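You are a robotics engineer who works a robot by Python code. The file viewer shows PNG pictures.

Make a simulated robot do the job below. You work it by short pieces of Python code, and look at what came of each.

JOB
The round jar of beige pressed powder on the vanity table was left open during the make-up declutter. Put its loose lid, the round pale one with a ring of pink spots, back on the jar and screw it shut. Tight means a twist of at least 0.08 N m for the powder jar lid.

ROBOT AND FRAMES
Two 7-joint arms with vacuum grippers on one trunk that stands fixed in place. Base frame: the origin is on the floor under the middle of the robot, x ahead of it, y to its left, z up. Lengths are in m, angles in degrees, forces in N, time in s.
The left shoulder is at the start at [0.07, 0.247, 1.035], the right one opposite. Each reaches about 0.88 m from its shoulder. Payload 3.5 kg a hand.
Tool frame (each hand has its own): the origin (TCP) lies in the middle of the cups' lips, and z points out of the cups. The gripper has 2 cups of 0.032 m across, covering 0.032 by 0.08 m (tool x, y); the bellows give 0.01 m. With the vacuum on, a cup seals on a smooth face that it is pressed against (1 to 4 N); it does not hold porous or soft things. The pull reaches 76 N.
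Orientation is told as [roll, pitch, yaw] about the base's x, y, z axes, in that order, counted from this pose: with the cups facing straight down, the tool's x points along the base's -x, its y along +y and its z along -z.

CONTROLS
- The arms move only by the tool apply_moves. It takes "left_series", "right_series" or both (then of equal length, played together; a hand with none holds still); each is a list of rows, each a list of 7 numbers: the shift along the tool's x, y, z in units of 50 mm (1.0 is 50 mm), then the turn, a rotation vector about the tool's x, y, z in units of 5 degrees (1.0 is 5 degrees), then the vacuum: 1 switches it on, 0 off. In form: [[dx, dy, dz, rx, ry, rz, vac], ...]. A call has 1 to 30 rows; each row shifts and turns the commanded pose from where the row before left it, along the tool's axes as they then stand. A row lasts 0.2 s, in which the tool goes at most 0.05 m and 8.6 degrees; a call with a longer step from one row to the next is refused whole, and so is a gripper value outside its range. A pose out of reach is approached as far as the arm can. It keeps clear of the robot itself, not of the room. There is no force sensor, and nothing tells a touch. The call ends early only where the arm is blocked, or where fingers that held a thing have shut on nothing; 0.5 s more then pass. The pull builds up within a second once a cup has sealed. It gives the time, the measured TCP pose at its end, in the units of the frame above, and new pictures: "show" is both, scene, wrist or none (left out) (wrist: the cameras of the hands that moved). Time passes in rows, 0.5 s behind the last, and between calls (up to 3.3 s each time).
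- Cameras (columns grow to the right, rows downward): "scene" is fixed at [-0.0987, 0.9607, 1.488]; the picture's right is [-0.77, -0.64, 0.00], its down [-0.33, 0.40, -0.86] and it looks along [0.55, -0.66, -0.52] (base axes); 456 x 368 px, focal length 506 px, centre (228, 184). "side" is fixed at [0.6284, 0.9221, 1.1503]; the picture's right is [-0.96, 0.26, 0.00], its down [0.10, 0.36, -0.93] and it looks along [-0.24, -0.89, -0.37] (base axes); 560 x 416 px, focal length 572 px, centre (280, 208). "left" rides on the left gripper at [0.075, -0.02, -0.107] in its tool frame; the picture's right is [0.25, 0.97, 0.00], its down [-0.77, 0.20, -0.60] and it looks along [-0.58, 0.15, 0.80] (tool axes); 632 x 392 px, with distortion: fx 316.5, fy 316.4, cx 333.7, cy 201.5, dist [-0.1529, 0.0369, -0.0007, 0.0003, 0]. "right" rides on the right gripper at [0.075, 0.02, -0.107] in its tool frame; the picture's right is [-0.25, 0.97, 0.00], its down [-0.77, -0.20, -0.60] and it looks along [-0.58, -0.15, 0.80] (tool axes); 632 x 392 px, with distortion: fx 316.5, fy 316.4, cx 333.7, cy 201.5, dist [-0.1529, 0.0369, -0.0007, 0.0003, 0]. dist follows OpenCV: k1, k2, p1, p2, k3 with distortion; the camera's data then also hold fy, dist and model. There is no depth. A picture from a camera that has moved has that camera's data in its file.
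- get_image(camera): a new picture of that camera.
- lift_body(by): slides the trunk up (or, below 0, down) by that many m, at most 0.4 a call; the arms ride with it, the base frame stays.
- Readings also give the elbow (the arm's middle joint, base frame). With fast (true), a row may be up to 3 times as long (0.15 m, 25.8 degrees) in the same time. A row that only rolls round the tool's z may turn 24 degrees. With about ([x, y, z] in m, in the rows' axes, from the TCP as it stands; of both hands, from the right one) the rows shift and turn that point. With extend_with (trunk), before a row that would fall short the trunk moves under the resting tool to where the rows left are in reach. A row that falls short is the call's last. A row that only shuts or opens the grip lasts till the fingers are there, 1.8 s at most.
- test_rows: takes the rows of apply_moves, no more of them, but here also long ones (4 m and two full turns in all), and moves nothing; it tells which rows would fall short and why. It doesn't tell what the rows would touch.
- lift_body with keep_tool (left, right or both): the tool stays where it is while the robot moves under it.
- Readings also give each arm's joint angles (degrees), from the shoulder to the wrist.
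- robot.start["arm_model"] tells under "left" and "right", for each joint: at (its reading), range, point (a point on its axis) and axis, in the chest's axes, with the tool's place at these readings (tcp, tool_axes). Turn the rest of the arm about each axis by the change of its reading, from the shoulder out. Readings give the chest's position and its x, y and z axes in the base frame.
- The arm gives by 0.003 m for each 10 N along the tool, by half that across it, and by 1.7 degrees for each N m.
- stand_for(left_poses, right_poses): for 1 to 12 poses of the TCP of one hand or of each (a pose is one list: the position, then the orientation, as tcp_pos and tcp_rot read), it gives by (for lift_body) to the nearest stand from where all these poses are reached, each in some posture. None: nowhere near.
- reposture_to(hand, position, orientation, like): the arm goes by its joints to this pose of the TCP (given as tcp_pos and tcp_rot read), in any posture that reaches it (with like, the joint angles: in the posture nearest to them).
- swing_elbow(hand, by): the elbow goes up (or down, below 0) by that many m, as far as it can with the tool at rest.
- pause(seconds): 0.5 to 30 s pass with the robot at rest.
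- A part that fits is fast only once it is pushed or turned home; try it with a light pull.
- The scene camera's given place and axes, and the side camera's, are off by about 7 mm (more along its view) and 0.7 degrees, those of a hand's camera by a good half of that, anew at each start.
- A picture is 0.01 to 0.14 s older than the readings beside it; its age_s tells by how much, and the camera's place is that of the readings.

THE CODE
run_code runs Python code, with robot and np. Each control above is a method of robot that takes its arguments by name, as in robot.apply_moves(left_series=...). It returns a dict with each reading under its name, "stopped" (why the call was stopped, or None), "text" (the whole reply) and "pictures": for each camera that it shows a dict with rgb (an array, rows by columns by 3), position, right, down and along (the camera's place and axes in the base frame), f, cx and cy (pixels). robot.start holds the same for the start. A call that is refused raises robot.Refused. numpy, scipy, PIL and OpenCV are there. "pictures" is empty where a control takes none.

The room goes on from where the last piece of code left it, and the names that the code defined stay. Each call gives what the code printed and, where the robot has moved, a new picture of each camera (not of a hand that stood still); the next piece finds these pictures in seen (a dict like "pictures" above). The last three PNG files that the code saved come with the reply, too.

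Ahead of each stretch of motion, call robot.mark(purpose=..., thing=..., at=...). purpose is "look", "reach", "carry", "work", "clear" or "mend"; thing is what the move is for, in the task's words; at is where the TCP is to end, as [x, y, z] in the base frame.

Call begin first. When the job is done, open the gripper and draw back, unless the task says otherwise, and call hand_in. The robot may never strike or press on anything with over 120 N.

Request:
begin()

```text
The code runs in /workdir/runs/start0.
time: 0.0
left_tcp_pos: [0.4319, 0.4522, 1.0107]
left_tcp_rot: [0.0, 0.0, 0.0]
left_joint angles: [152.6, -6.7, -53.4, 108.4, -43.2, -50.9, -12.9]
left_elbow: [0.2514, 0.2295, 1.3459]
right_tcp_pos: [0.4599, 0.0096, 1.0284]
right_tcp_rot: [0.0, 0.0, 0.0]
right_joint angles: [157.3, -6.4, 41.7, 97.5, 20.9, -59.7, 22.8]
right_elbow: [0.2281, -0.1874, 1.3518]
trunk travel left (down, up): [-0.531, 0.309]
chest position: [0.0004, 0.0004, 1.0335]
chest axes: [[1.0, 0.0, -0.0001], [0.0, 1.0, -0.0001], [0.0001, 0.0001, 1.0]]
at 0 s; pictures: scene, right, left, side
```

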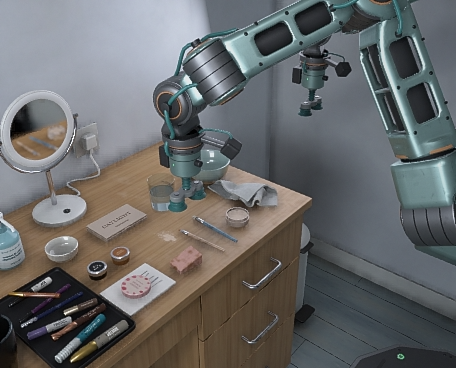

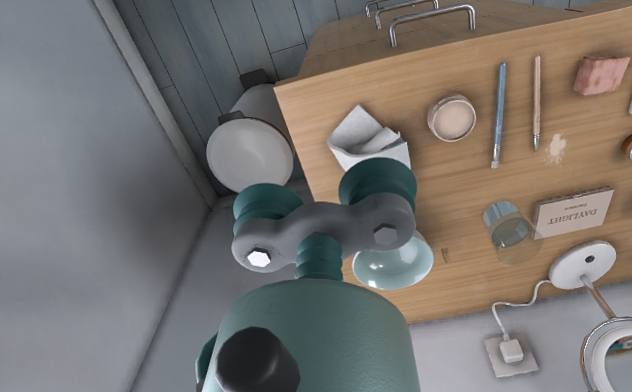

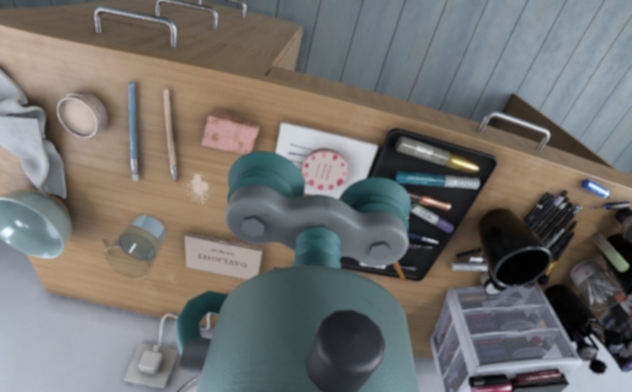

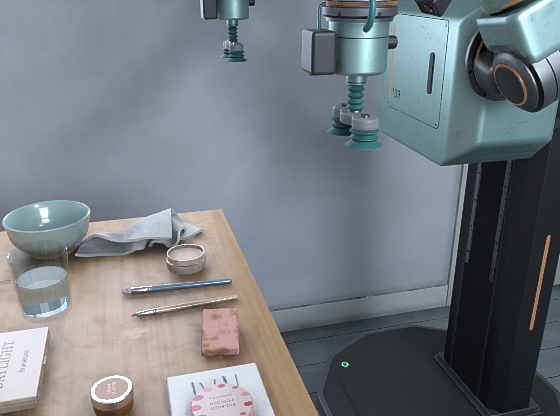

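```python
import cv2, json
from PIL import Image
S=robot.start
print(S.keys())
for k,v in S['pictures'].items():
    print(k,{a:(b if a!='rgb' else b.shape) for a,b in v.items()})
print(S['arm_model'])
print(S['text'])
def crop(p,box,s,name):
    im=Image.fromarray(np.asarray(p['rgb']).astype(np.uint8)).crop(box)
    im=im.resize((im.width*s,im.height*s),Image.BICUBIC); im.save(name)
P=S['pictures']
crop(P['scene'],(90,170,290,320),6,'a.png')
crop(P['side'],(130,220,300,416),6,'b.png')
crop(P['left'],(30,60,400,230),4,'c.png')
```

```text
dict_keys(['stopped', 'text', 'time', 'left_tcp_pos', 'left_tcp_rot', 'left_joint angles', 'left_elbow', 'right_tcp_pos', 'right_tcp_rot', 'right_joint angles', 'right_elbow', 'trunk travel left (down, up)', 'chest position', 'chest axes', 'pictures', 'arm_model'])
scene {'position': array([-0.0987,  0.9607,  1.488 ]), 'right': array([-0.7696, -0.6385,  0.    ]), 'down': array([-0.3305,  0.3984, -0.8556]), 'along': array([ 0.5463, -0.6585, -0.5176]), 'f': 505.5, 'cx': 228.0, 'cy': 184.0, 'age_s': 0.044, 'rgb': (368, 456, 3)}
right {'position': array([0.3832, 0.0317, 1.1355]), 'right': array([2.542e-01, 9.672e-01, 1.000e-04]), 'down': array([ 0.7713, -0.2028,  0.6033]), 'along': array([ 0.5835, -0.1532, -0.7974]), 'f': 316.5, 'cx': 333.7, 'cy': 201.5, 'fy': 316.4, 'dist': array([-0.1529,  0.0369, -0.0007,  0.0003,  0.    ]), 'model': 'radial', 'age_s': 0.016, 'rgb': (392, 632, 3)}
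left {'position': array([0.3548, 0.4305, 1.1206]), 'right': array([-2.542e-01,  9.672e-01, -1.000e-04]), 'down': array([0.7711, 0.2027, 0.6035]), 'along': array([ 0.5837,  0.1533, -0.7973]), 'f': 316.5, 'cx': 333.7, 'cy': 201.5, 'fy': 316.4, 'dist': array([-0.1529,  0.0369, -0.0007,  0.0003,  0.    ]), 'model': 'radial', 'age_s': 0.031, 'rgb': (392, 632, 3)}
side {'position': array([0.6284, 0.9221, 1.1503]), 'right': array([-0.9648,  0.2629,  0.    ]), 'down': array([ 0.0983,  0.361 , -0.9274]), 'along': array([-0.2438, -0.8948, -0.3741]), 'f': 571.5, 'cx': 280.0, 'cy': 208.0, 'age_s': 0.025, 'rgb': (416, 560, 3)}
{'left': {'at': [152.58, -6.7, -53.45, 108.39, -43.21, -50.92, -12.93], 'range': [[-66.0, 170.0], [-23.0, 147.0], [-147.0, 147.0], [2.0, 144.0], [-84.0, 84.0], [-115.0, 115.0], [-172.0, 172.0]], 'point': [[0.0699, 0.1741, 0.0001], [0.0699, 0.2466, 0.0001], [0.1189, 0.2341, 0.0946], [0.251, 0.2297, 0.3091], [0.3721, 0.4374, 0.2157], [0.4309, 0.4509, 0.1667], [0.4309, 0.4509, 0.1117]], 'axis': [[0.0, -1.0, -0.0001], [-0.8877, -0.0001, 0.4604], [-0.4572, 0.1167, -0.8817], [-0.6812, 0.5914, 0.4315], [0.6143, 0.1409, 0.7764], [0.2237, -0.9746, -0.0001], [-0.0001, -0.0001, 1.0]], 'slides': [False, False, False, False, False, False, False], 'tcp': [0.4309, 0.4509, -0.0233], 'tool_axes': [[-1.0, 0.0, -0.0001], [0.0, 1.0, 0.0001], [0.0001, 0.0001, -1.0]]}, 'right': {'at': [157.33, -6.37, 41.71, 97.47, 20.87, -59.65, 22.82], 'range': [[-66.0, 170.0], [-23.0, 147.0], [-147.0, 147.0], [2.0, 144.0], [-84.0, 84.0], [-115.0, 115.0], [-172.0, 172.0]], 'point': [[0.0699, -0.1743, 0.0001], [0.0699, -0.2468, 0.0001], [0.1109, -0.235, 0.0983], [0.2272, -0.1867, 0.3166], [0.3966, -0.0164, 0.2226], [0.4584, 0.0096, 0.1834], [0.4584, 0.0096, 0.1284]], 'axis': [[0.0, -1.0, -0.0001], [0.9228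, 0.0, -0.3853], [0.3829, 0.1109, 0.9171], [-0.6459, 0.7419, 0.18], [-0.4655, -0.1959, -0.8631], [0.3879, -0.9217, 0.0], [0.0001, 0.0001, -1.0]], 'slides': [False, False, False, False, False, False, False], 'tcp': [0.4584, 0.0096, -0.0066], 'tool_axes': [[-1.0, 0.0, -0.0001], [0.0, 1.0, 0.0001], [0.0001, 0.0001, -1.0]]}}
time: 0.0
left_tcp_pos: [0.4319, 0.4522, 1.0107]
left_tcp_rot: [0.0, 0.0, 0.0]
left_joint angles: [152.6, -6.7, -53.4, 108.4, -43.2, -50.9, -12.9]
left_elbow: [0.2514, 0.2295, 1.3459]
right_tcp_pos: [0.4599, 0.0096, 1.0284]
right_tcp_rot: [0.0, 0.0, 0.0]
right_joint angles: [157.3, -6.4, 41.7, 97.5, 20.9, -59.7, 22.8]
right_elbow: [0.2281, -0.1874, 1.3518]
trunk travel left (down, up): [-0.531, 0.309]
chest position: [0.0004, 0.0004, 1.0335]
chest axes: [[1.0, 0.0, -0.0001], [0.0, 1.0, -0.0001], [0.0001, 0.0001, 1.0]]
at 0 s; pictures: a.png, b.png, c.png
```

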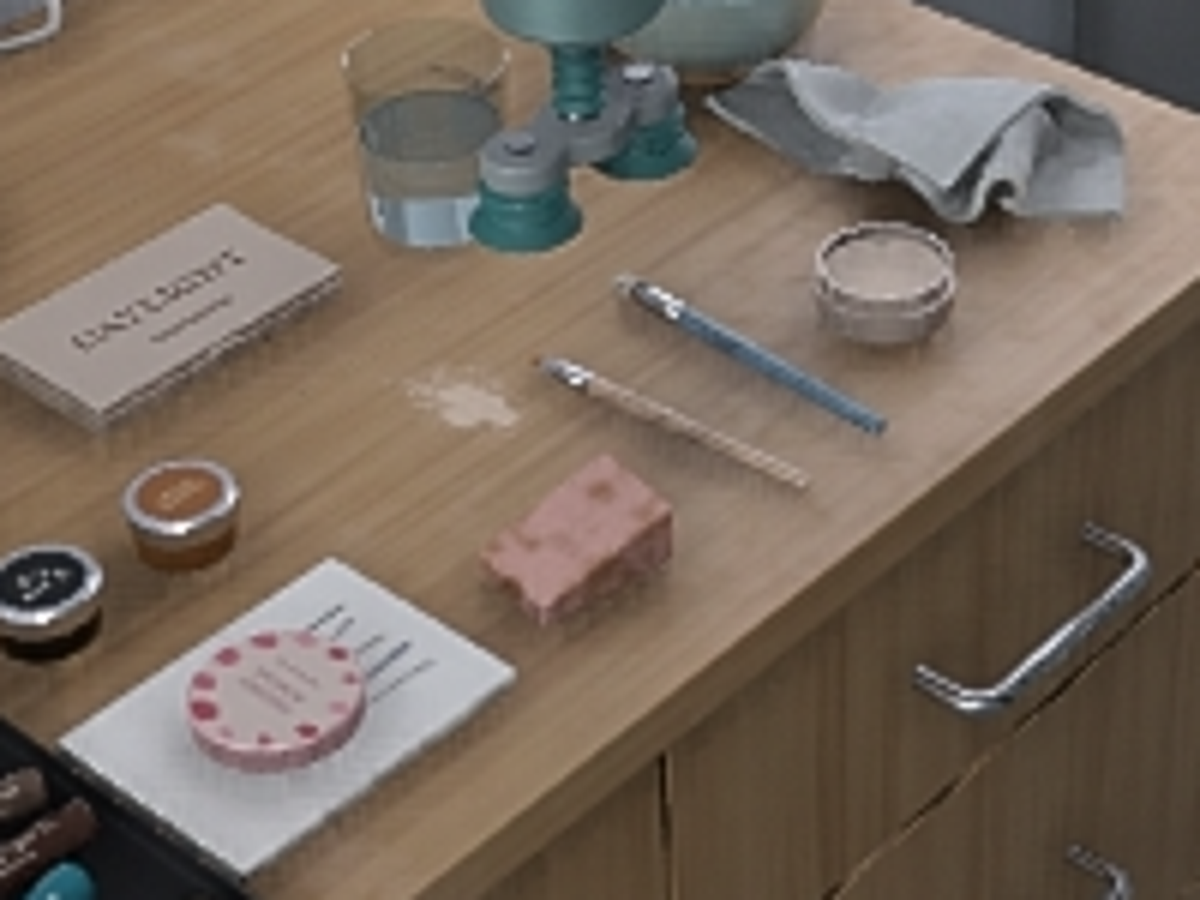

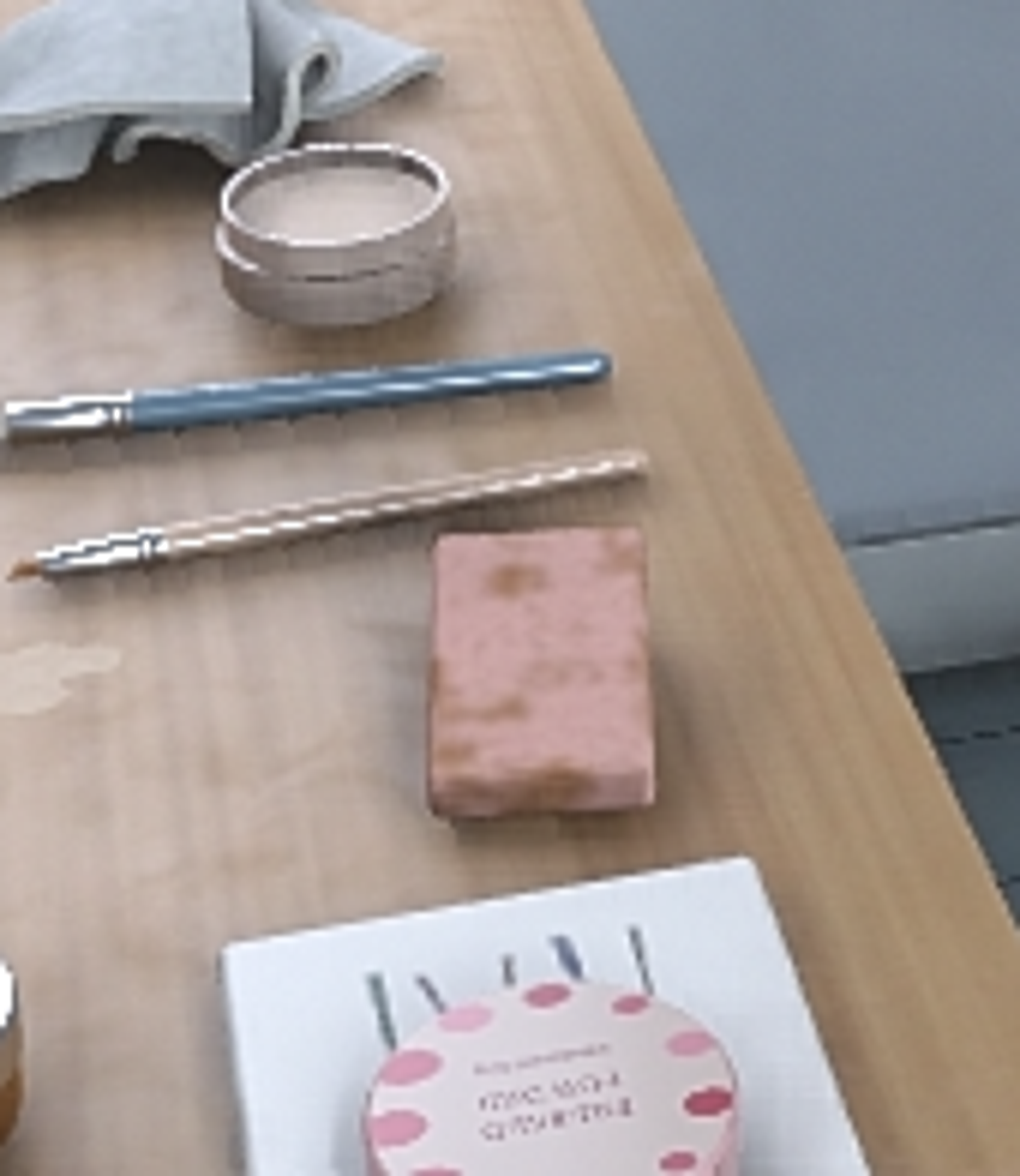

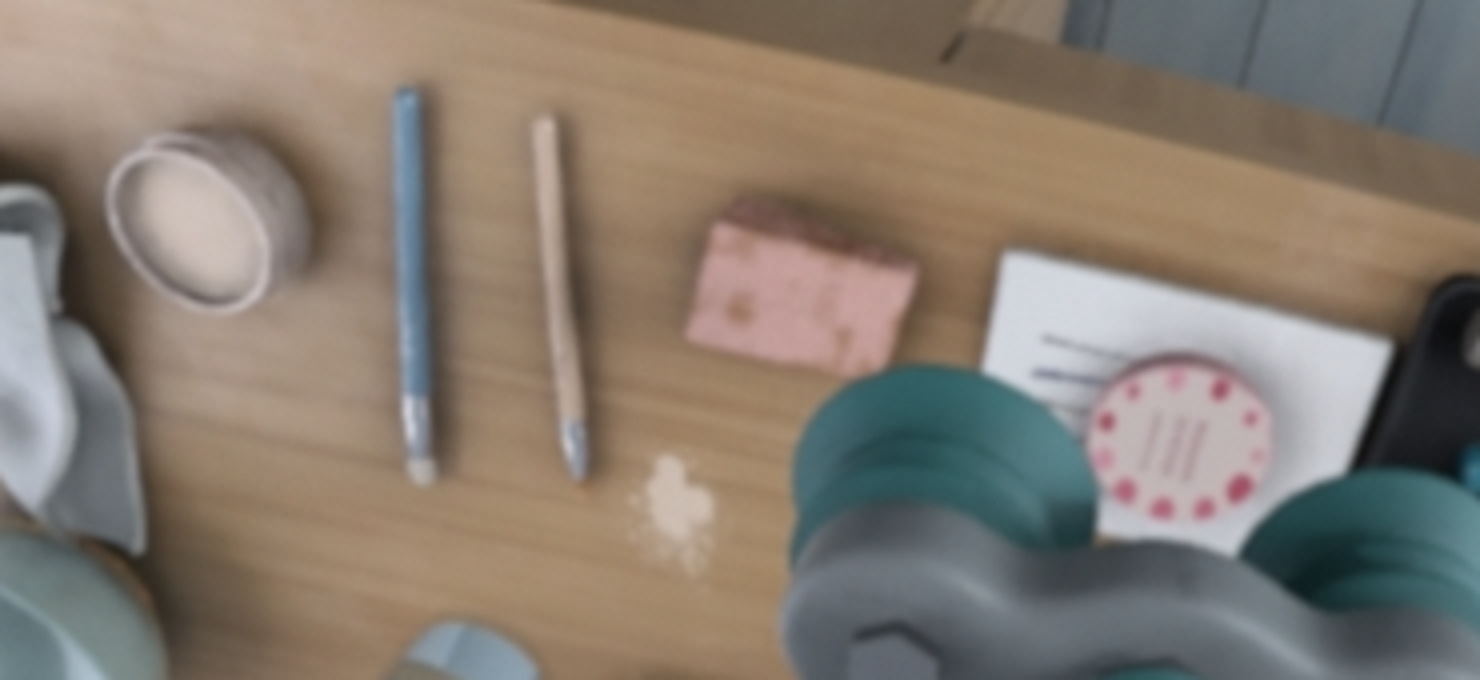

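```python
from scipy.spatial.transform import Rotation as Rot
from scipy.optimize import least_squares
def Kd(p):
    K=np.array([[p['f'],0,p['cx']],[0,p.get('fy',p['f']),p['cy']],[0,0,1.]])
    d=np.array(p.get('dist',np.zeros(5)),float)
    return K,d
def Rm(p):
    M=np.array([p['right'],p['down'],p['along']],float)
    u,s,vt=np.linalg.svd(M); return u@vt
def ray(p,uv):
    K,d=Kd(p)
    n=cv2.undistortPointsIter(np.array([[uv]],float),K,d,None,None,(3,100,1e-10))[0,0]
    v=Rm(p).T@np.array([n[0],n[1],1]); return np.array(p['position'],float),v/np.linalg.norm(v)
def proj(p,X):
    K,d=Kd(p); X=np.atleast_2d(np.array(X,float))
    Xc=(X-p['position'])@Rm(p).T
    return cv2.projectPoints(Xc,np.zeros(3),np.zeros(3),K,d)[0][:,0]
def tri(obs):
    A=np.zeros((3,3));b=np.zeros(3)
    for p,uv in obs:
        o,v=ray(p,uv);M=np.eye(3)-np.outer(v,v);A+=M;b+=M@o
    X=np.linalg.solve(A,b)
    return X,[np.round(proj(p,X)[0]-uv,1) for p,uv in obs]
def onz(p,uv,z):
    o,v=ray(p,uv);return o+v*(z-o[2])/v[2]
np.set_printoptions(precision=4,suppress=True)
crop(P['right'],(400,40,632,190),6,'a.png')
print('jar top',tri([(P['scene'],(90+885/6,170+263/6)),(P['side'],(130+335/6,220+195/6)),(P['left'],(30+189/4,60+229/4)),(P['right'],(454,119))]))
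print('lid top',tri([(P['scene'],(90+275/6,170+690/6)),(P['side'],(130+551/6,220+1105/6)),(P['left'],(30+1180/4,60+444/4))]))
print('pad corner',tri([(P['scene'],(90+515/6,170+673/6)),(P['side'],(130+748/6,220+857/6)),(P['left'],(30+1006/4,60+251/4))]))
print('table corner',tri([(P['scene'],(311.5,198.5)),(P['side'],(222,209)),(P['right'],(274,87))]))
```

```text
jar top (array([0.5627, 0.1394, 0.7653]), [array([-3.4, -1.1]), array([-0.4,  0.7]), array([-4.1, -4.2]), array([-0.7, -2.8])])
lid top (array([0.565 , 0.4727, 0.7606]), [array([-2.8, -1.6]), array([ 0.3, -0.4]), array([-0.8, -4.9])])
pad corner (array([0.5166, 0.4044, 0.7492]), [array([-3. , -1.6]), array([0.2, 0.5]), array([-1.3, -5.7])])
table corner (array([ 0.4713, -0.0723,  0.7438]), [array([-2.4, -1. ]), array([-0.1,  0.4]), array([-3.7, -4.8])])
at 0 s; pictures: a.png
```

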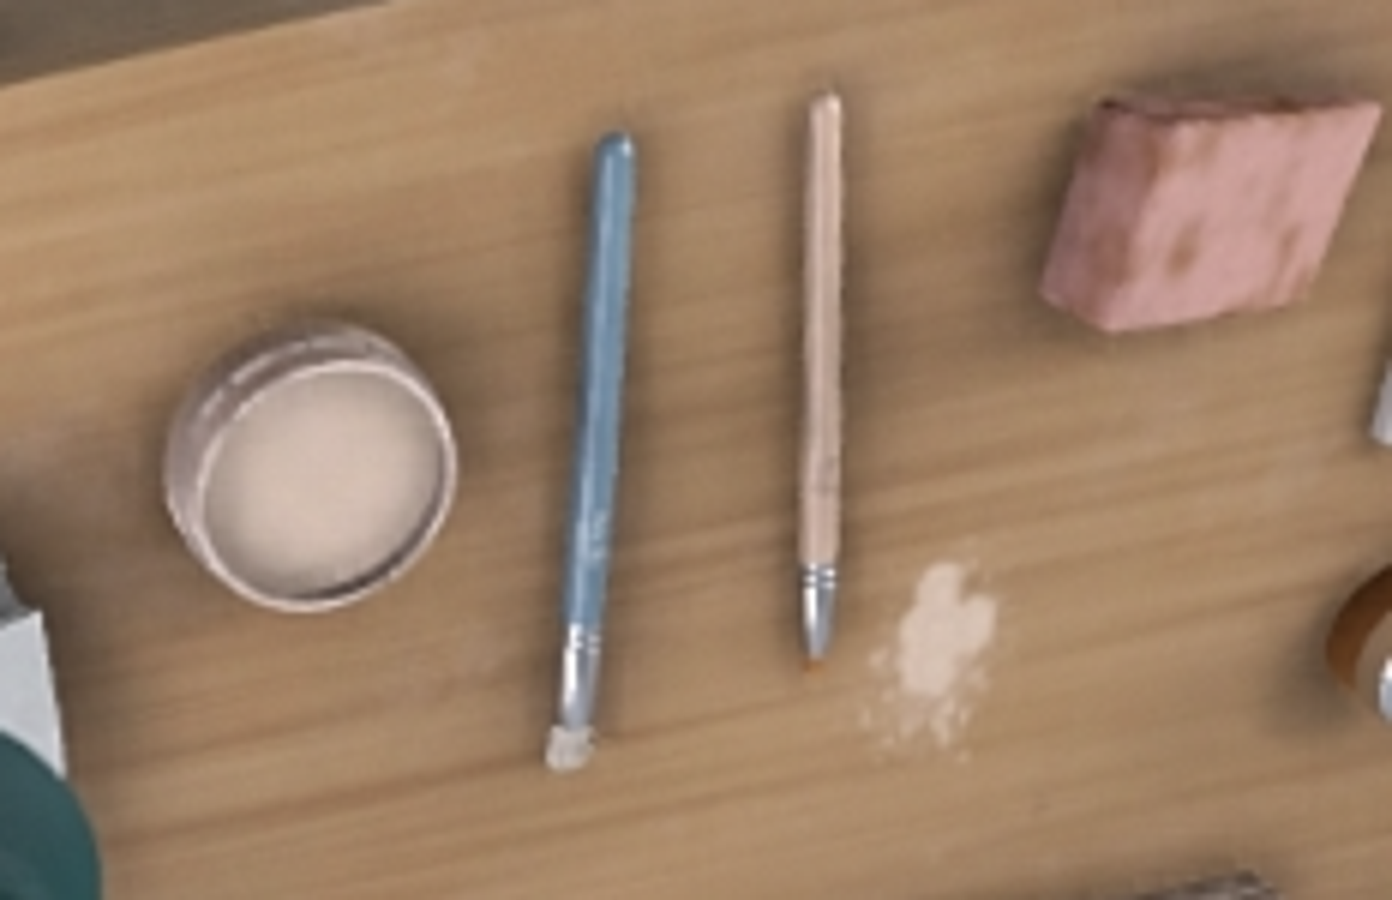

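```python
R0=np.diag([-1.,1,-1])
def Rtool(rpy): return Rot.from_euler('xyz',rpy,degrees=True).as_matrix()@R0
def circ(c,r,R=np.eye(3),n=90):
    t=np.linspace(0,2*np.pi,n); return np.array(c)+(np.c_[r*np.cos(t),r*np.sin(t),0*t])@R.T
def overlay(p,box,s,curves,name,pts=(),off=0.0):
    im=Image.fromarray(np.asarray(p['rgb']).astype(np.uint8)).crop(box)
    im=np.array(im.resize((im.width*s,im.height*s),Image.BICUBIC))
    cols=[(255,0,0),(0,255,0),(0,0,255),(255,255,0),(255,0,255),(0,255,255)]
    for i,c in enumerate(curves):
        uv=(proj(p,c) if np.shape(c)[1]==3 else np.array(c))
        q=((uv+off-box[:2])*s-0.5)
        for a in q: cv2.circle(im,(int(round(a[0])),int(round(a[1]))),1,cols[i%6],-1)
    Image.fromarray(im).save(name)
TL=np.array(S['left_tcp_pos']);TR=np.array(S['right_tcp_pos'])
cl=[circ(TL+[0,s*0.024,0],0.016) for s in(-1,1)]; cr=[circ(TR+[0,s*0.024,0],0.016) for s in(-1,1)]
overlay(P['left'],(200,120,440,290),5,cl,'a.png')
overlay(P['side'],(200,20,400,170),6,cl+cr,'b.png')
overlay(P['scene'],(150,80,340,230),6,cl+cr,'c.png')
```

```text
at 0 s; pictures: a.png, b.png, c.png
```

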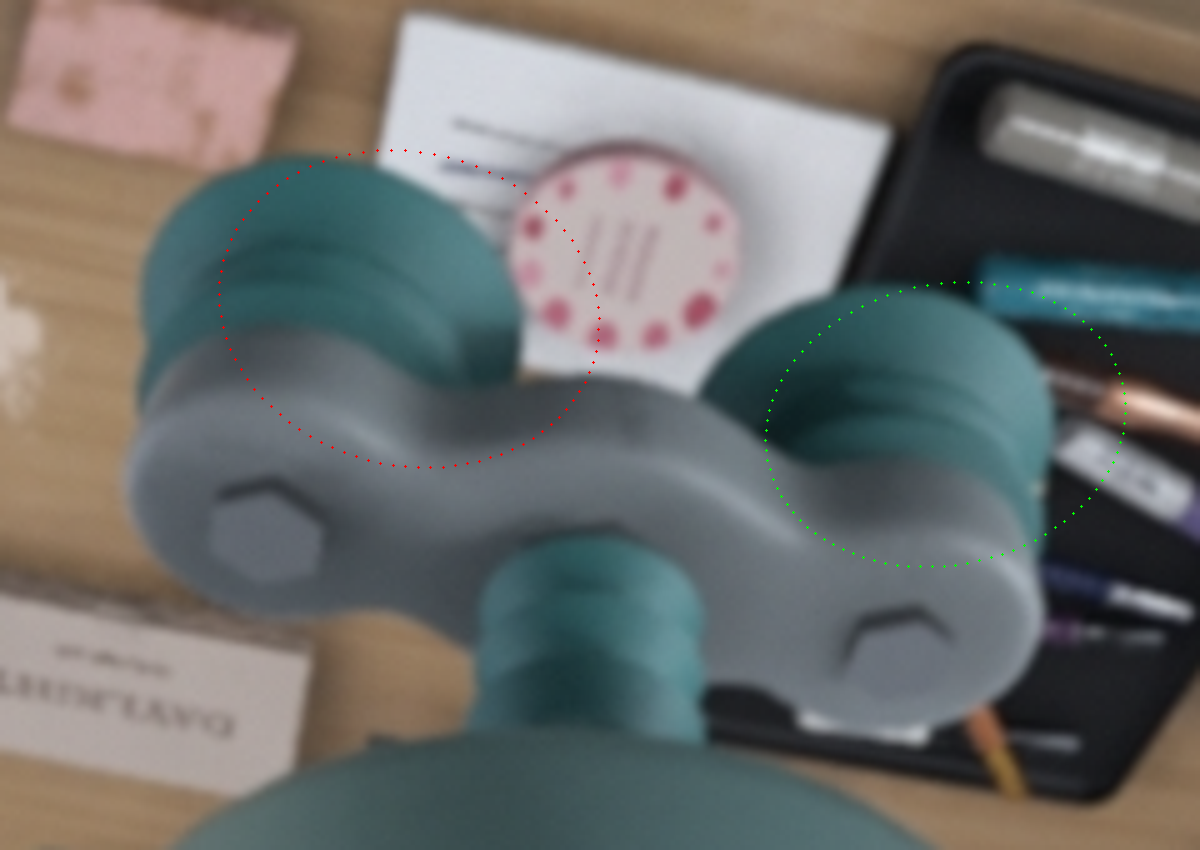

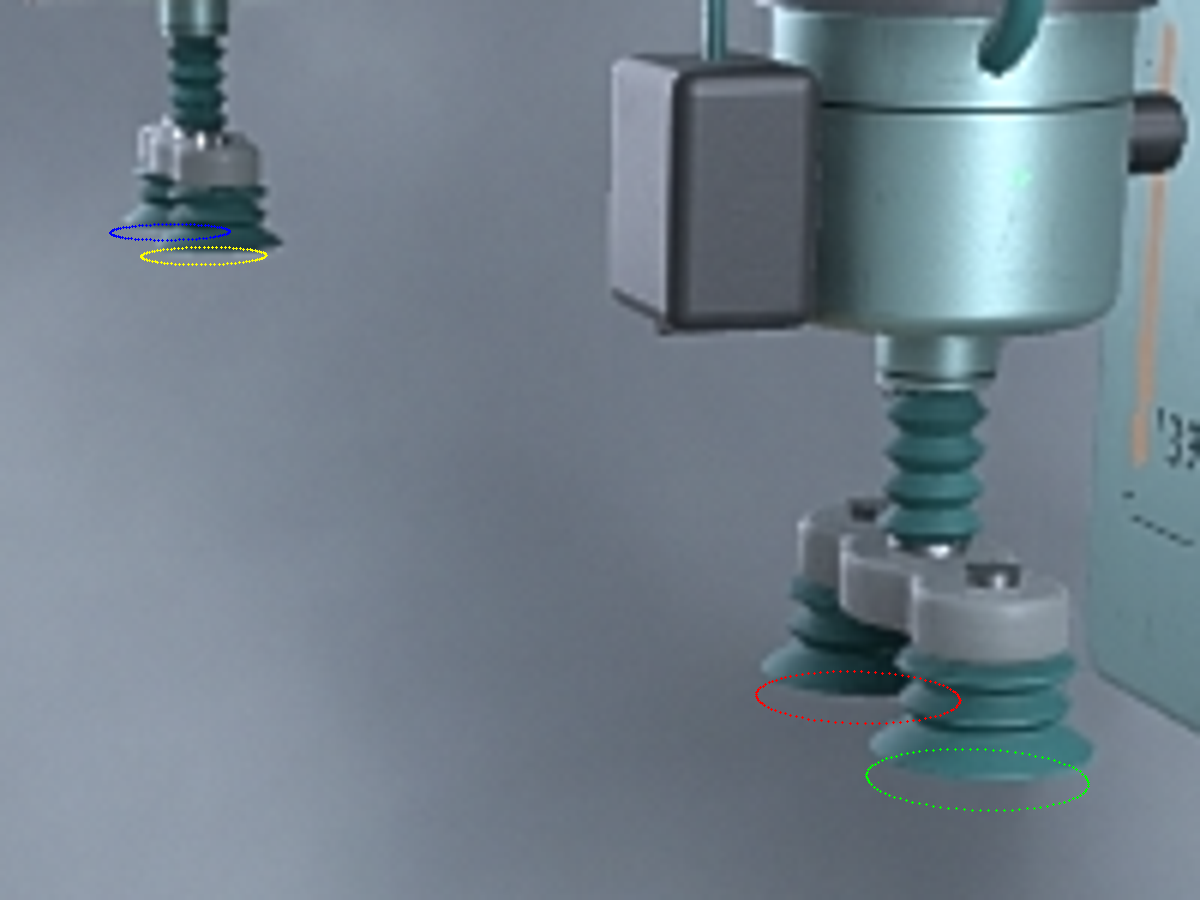

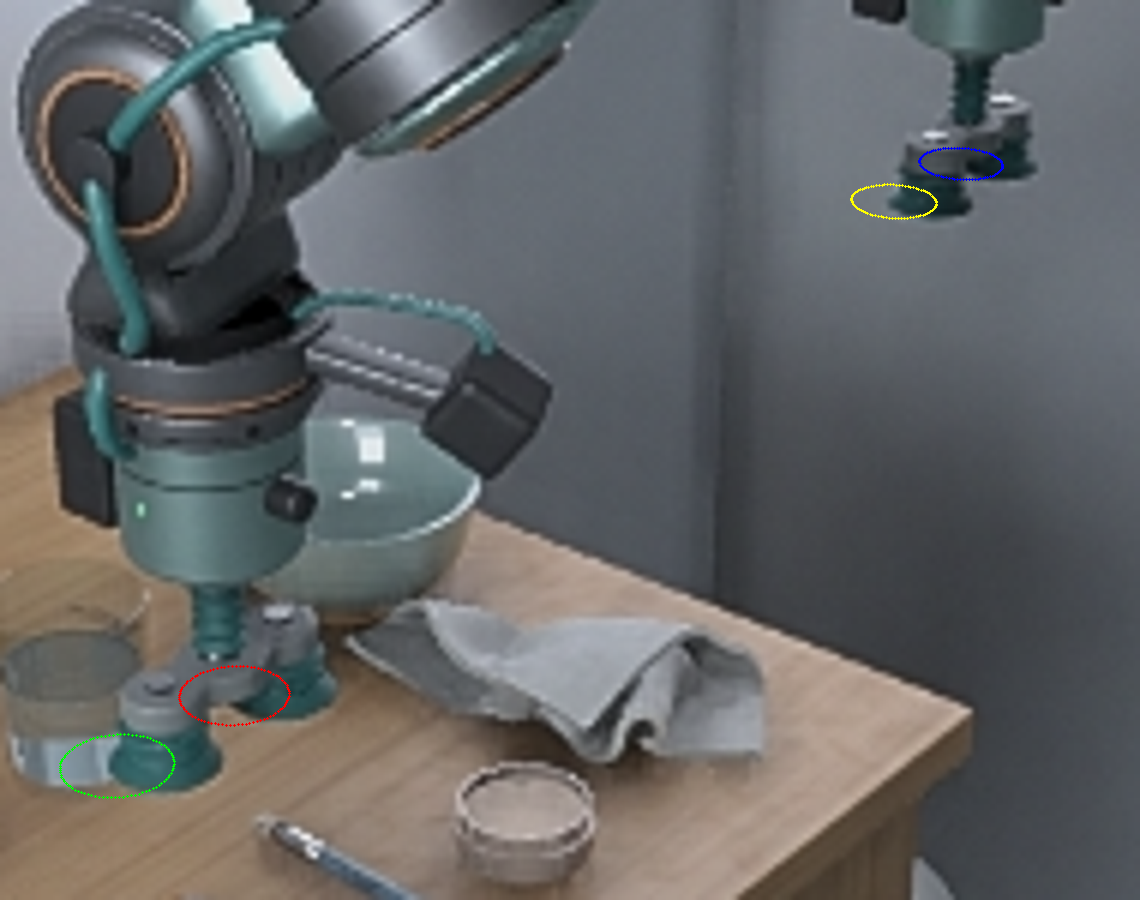

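```python
def avgpic(cam,n=6):
    ps=[robot.get_image(camera=cam) for _ in range(n)]
    p=dict(ps[-1]['pictures'][cam]); p['rgb']=np.mean([q['pictures'][cam]['rgb'] for q in ps],0)
    return p,ps[-1]
A0={}
for c in ['left','right','side','scene']:
    A0[c],r=avgpic(c,4); print(c,A0[c]['position'],A0[c]['along'])
print(r['text'])
crop(A0['left'],(0,0,320,300),4,'a.png')
crop(A0['right'],(340,0,632,300),4,'b.png')
crop(A0['side'],(0,190,320,416),4,'c.png')
```

```text
left [0.3548 0.4305 1.1206] [ 0.5837  0.1533 -0.7973]
right [0.3832 0.0317 1.1355] [ 0.5835 -0.1532 -0.7974]
side [0.6284 0.9221 1.1503] [-0.2438 -0.8948 -0.3741]
scene [-0.0987  0.9607  1.488 ] [ 0.5463 -0.6585 -0.5176]
taken
at 0 s; pictures: a.png, b.png, c.png
```

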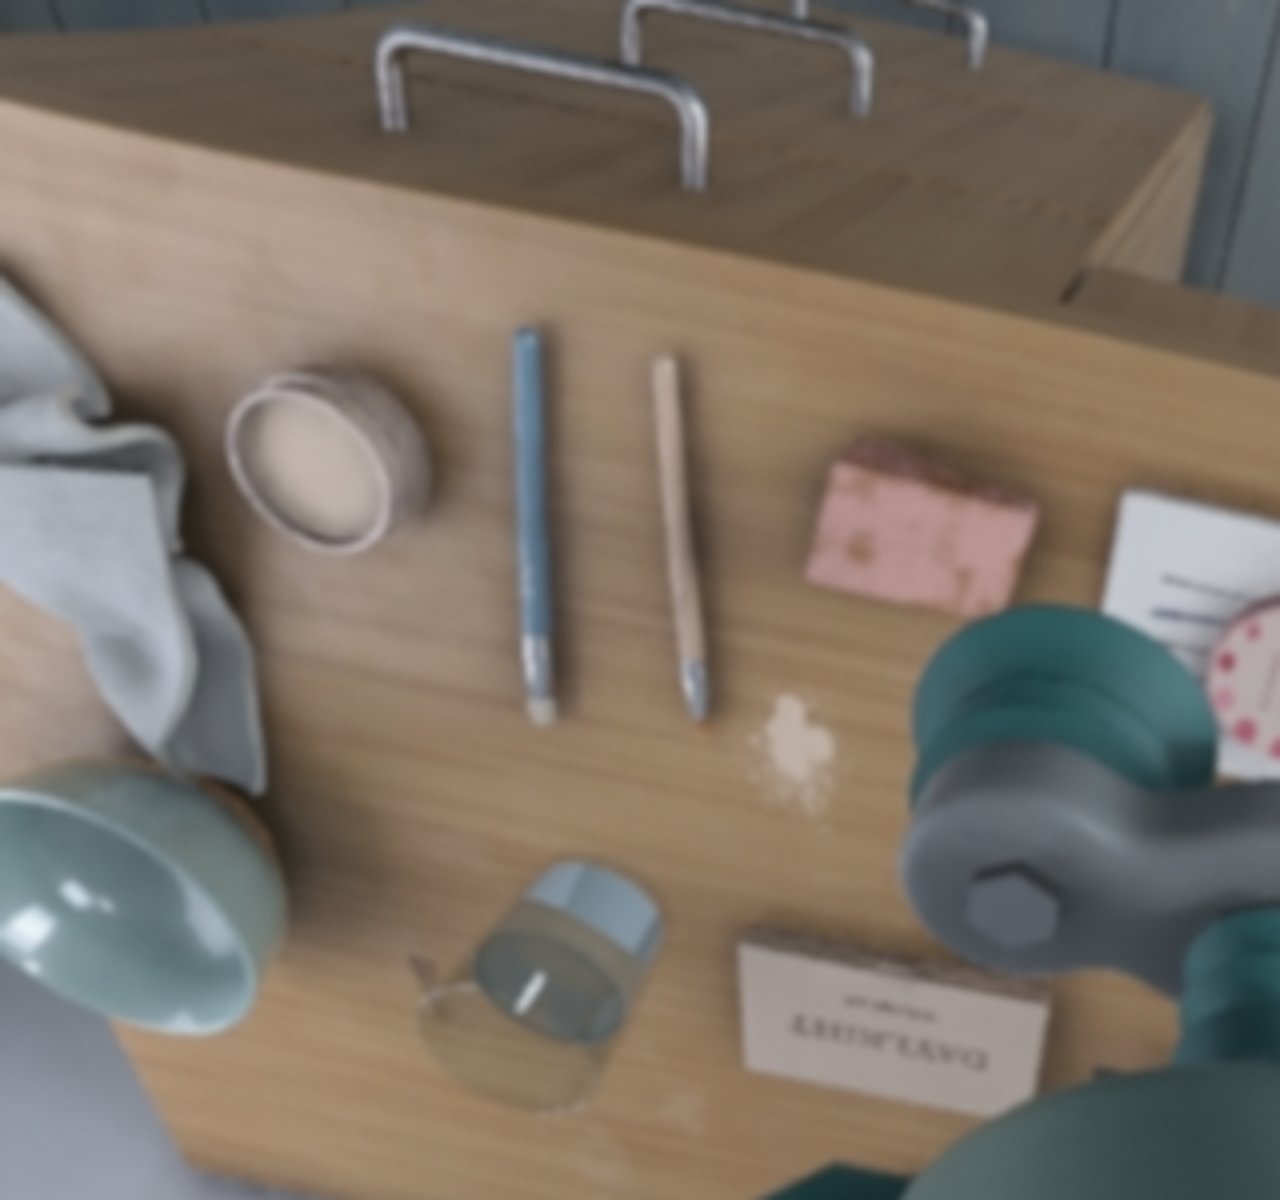

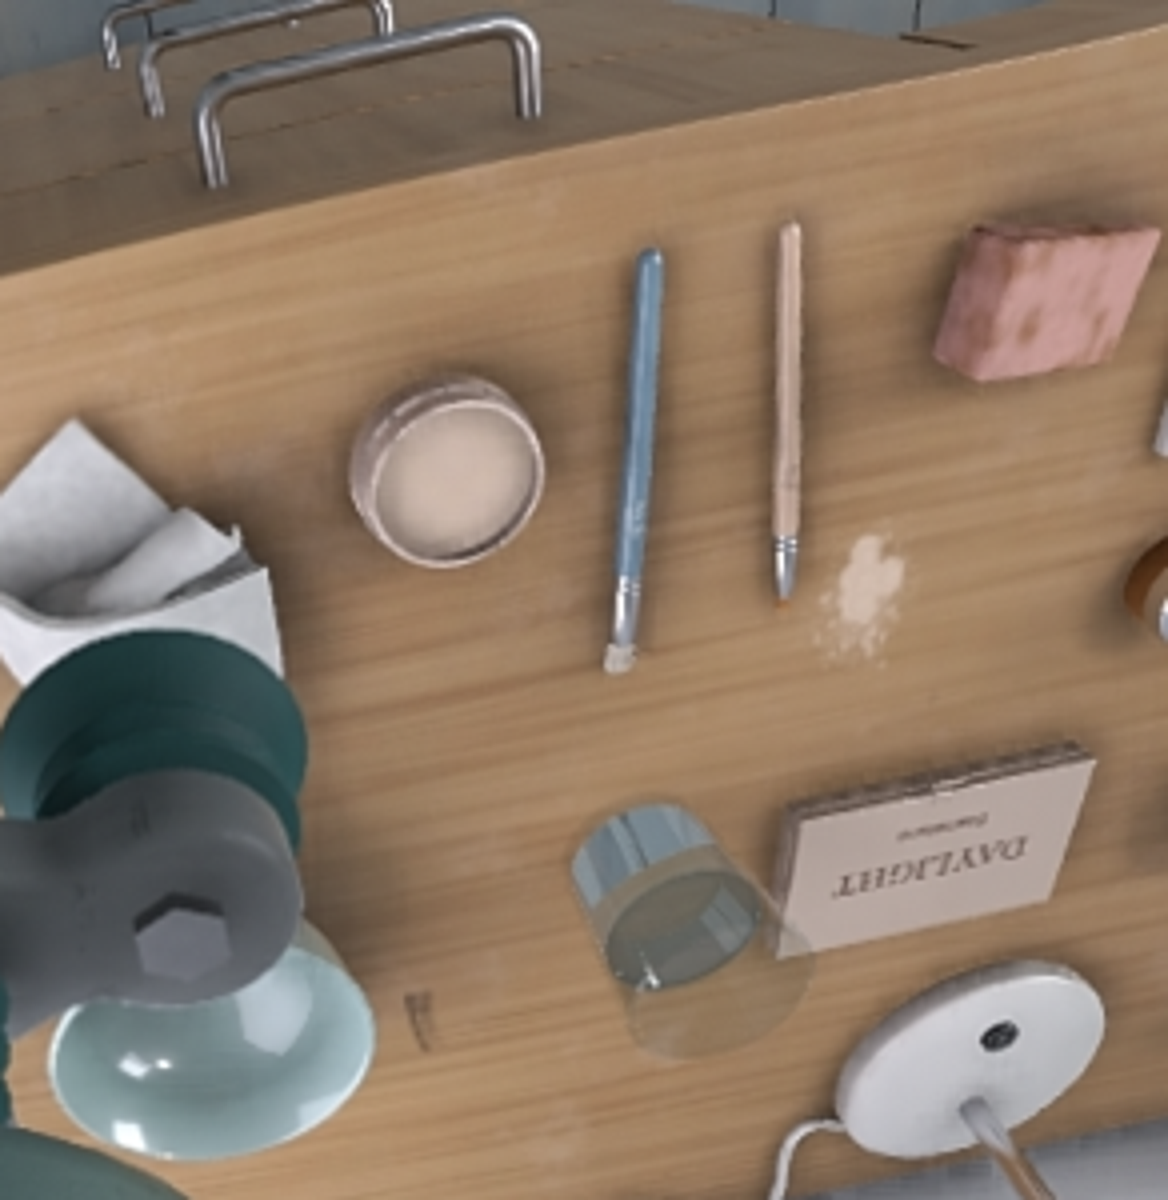

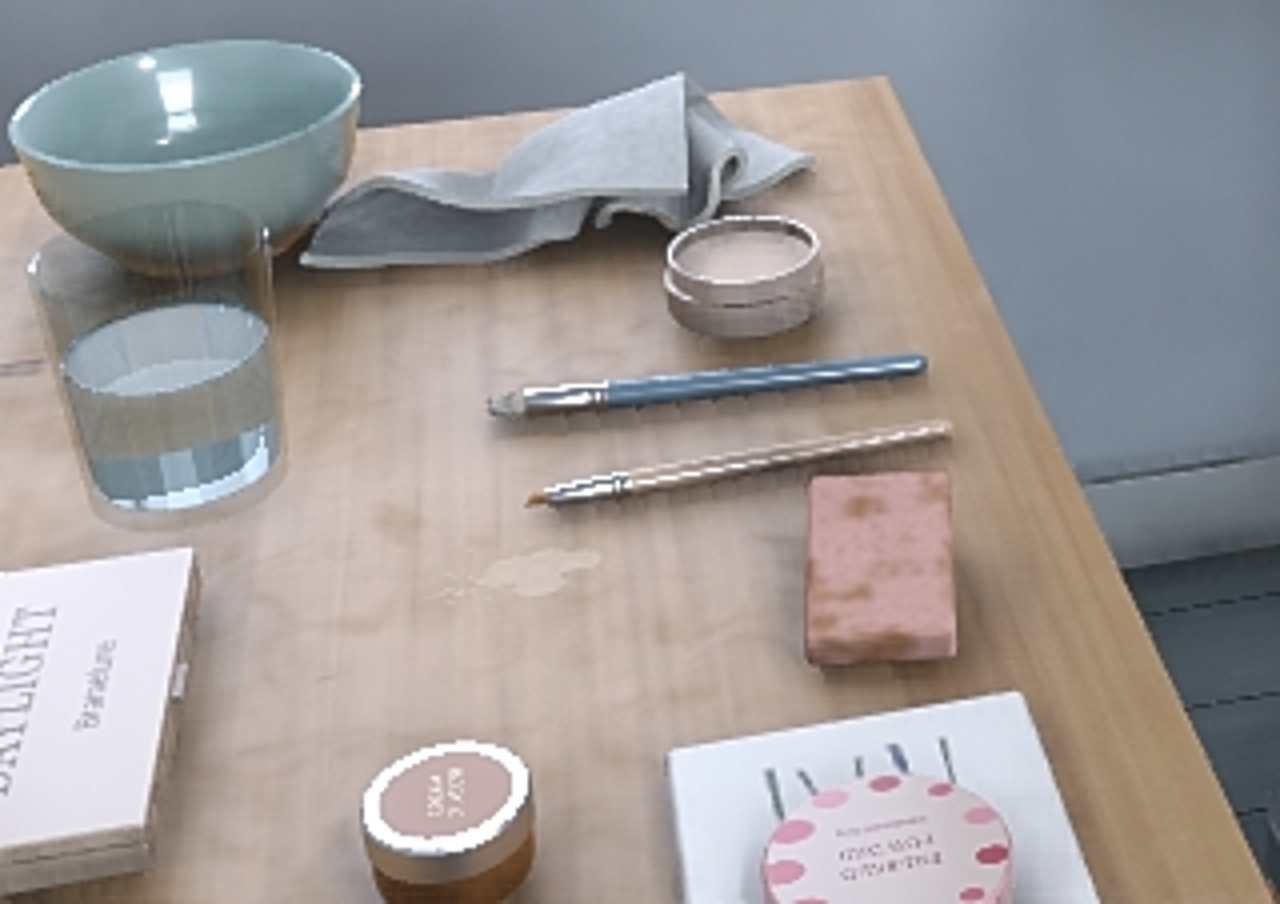

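```python
from scipy.ndimage import map_coordinates, gaussian_filter
def samp(img,uv): return map_coordinates(img,[uv[...,1]-0.5,uv[...,0]-0.5],order=1,mode='nearest')
def cup_edges(p):
    im=np.asarray(p['rgb'],float); t=(im[...,1]-im[...,0])/(im[...,1]+im[...,0]+1)
    m=(t>0.12).astype(np.uint8)
    return t,m
def edge_along(feat,uv,nrm,w=4,sign=-1):
    s=np.arange(-w,w+.01,0.1); pr=samp(feat,uv[:,None,:]+s[None,:,None]*nrm[:,None,:])
    from scipy.ndimage import gaussian_filter1d
    g=gaussian_filter1d(pr,7,axis=1,order=1); g=np.abs(g) if sign==0 else g*sign
    i=g.argmax(1); return uv+s[i][:,None]*nrm,g.max(1)*10
def normals(uv):
    t=np.gradient(uv,axis=0); n=np.c_[t[:,1],-t[:,0]]; n/=np.linalg.norm(n,axis=1)[:,None]
    return n*np.sign(np.sum(n*(uv-uv.mean(0))))
CE={}
for h,cs,sh in(('left',cl,(-15,1)),('right',cr,None)):
    p=A0[h]
    if sh is None:
        print([ (proj(p,c).min(0),proj(p,c).max(0)) for c in cs]); 
        u=proj(p,cs[1]); sh=(340+307/4-u[:,0].max(),630/4-u[:,1].min())
    out=[]
    for k,c in enumerate(cs):
        uv=proj(p,c)+sh; n=normals(uv)
        e,g=edge_along(p['rgb'][...,0],uv,n,4,+1)
        ok=(n[:,1]<-0.05)&(g>6)
        if h=='left' and k==1: ok&=e[:,0]>343
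        if h=='right' and k==0: ok&=e[:,0]<300
        out.append(e[ok])
    CE[h]=out
overlay(A0['left'],(200,120,440,290),5,CE['left'],'a.png')
overlay(A0['right'],(200,120,440,290),5,CE['right'],'b.png')
```

```text
[(array([239.6382, 179.6427]), array([312.7502, 237.1056])), (array([346.6634, 152.9212]), array([424.0623, 217.1112]))]
at 0 s; pictures: a.png, b.png
```

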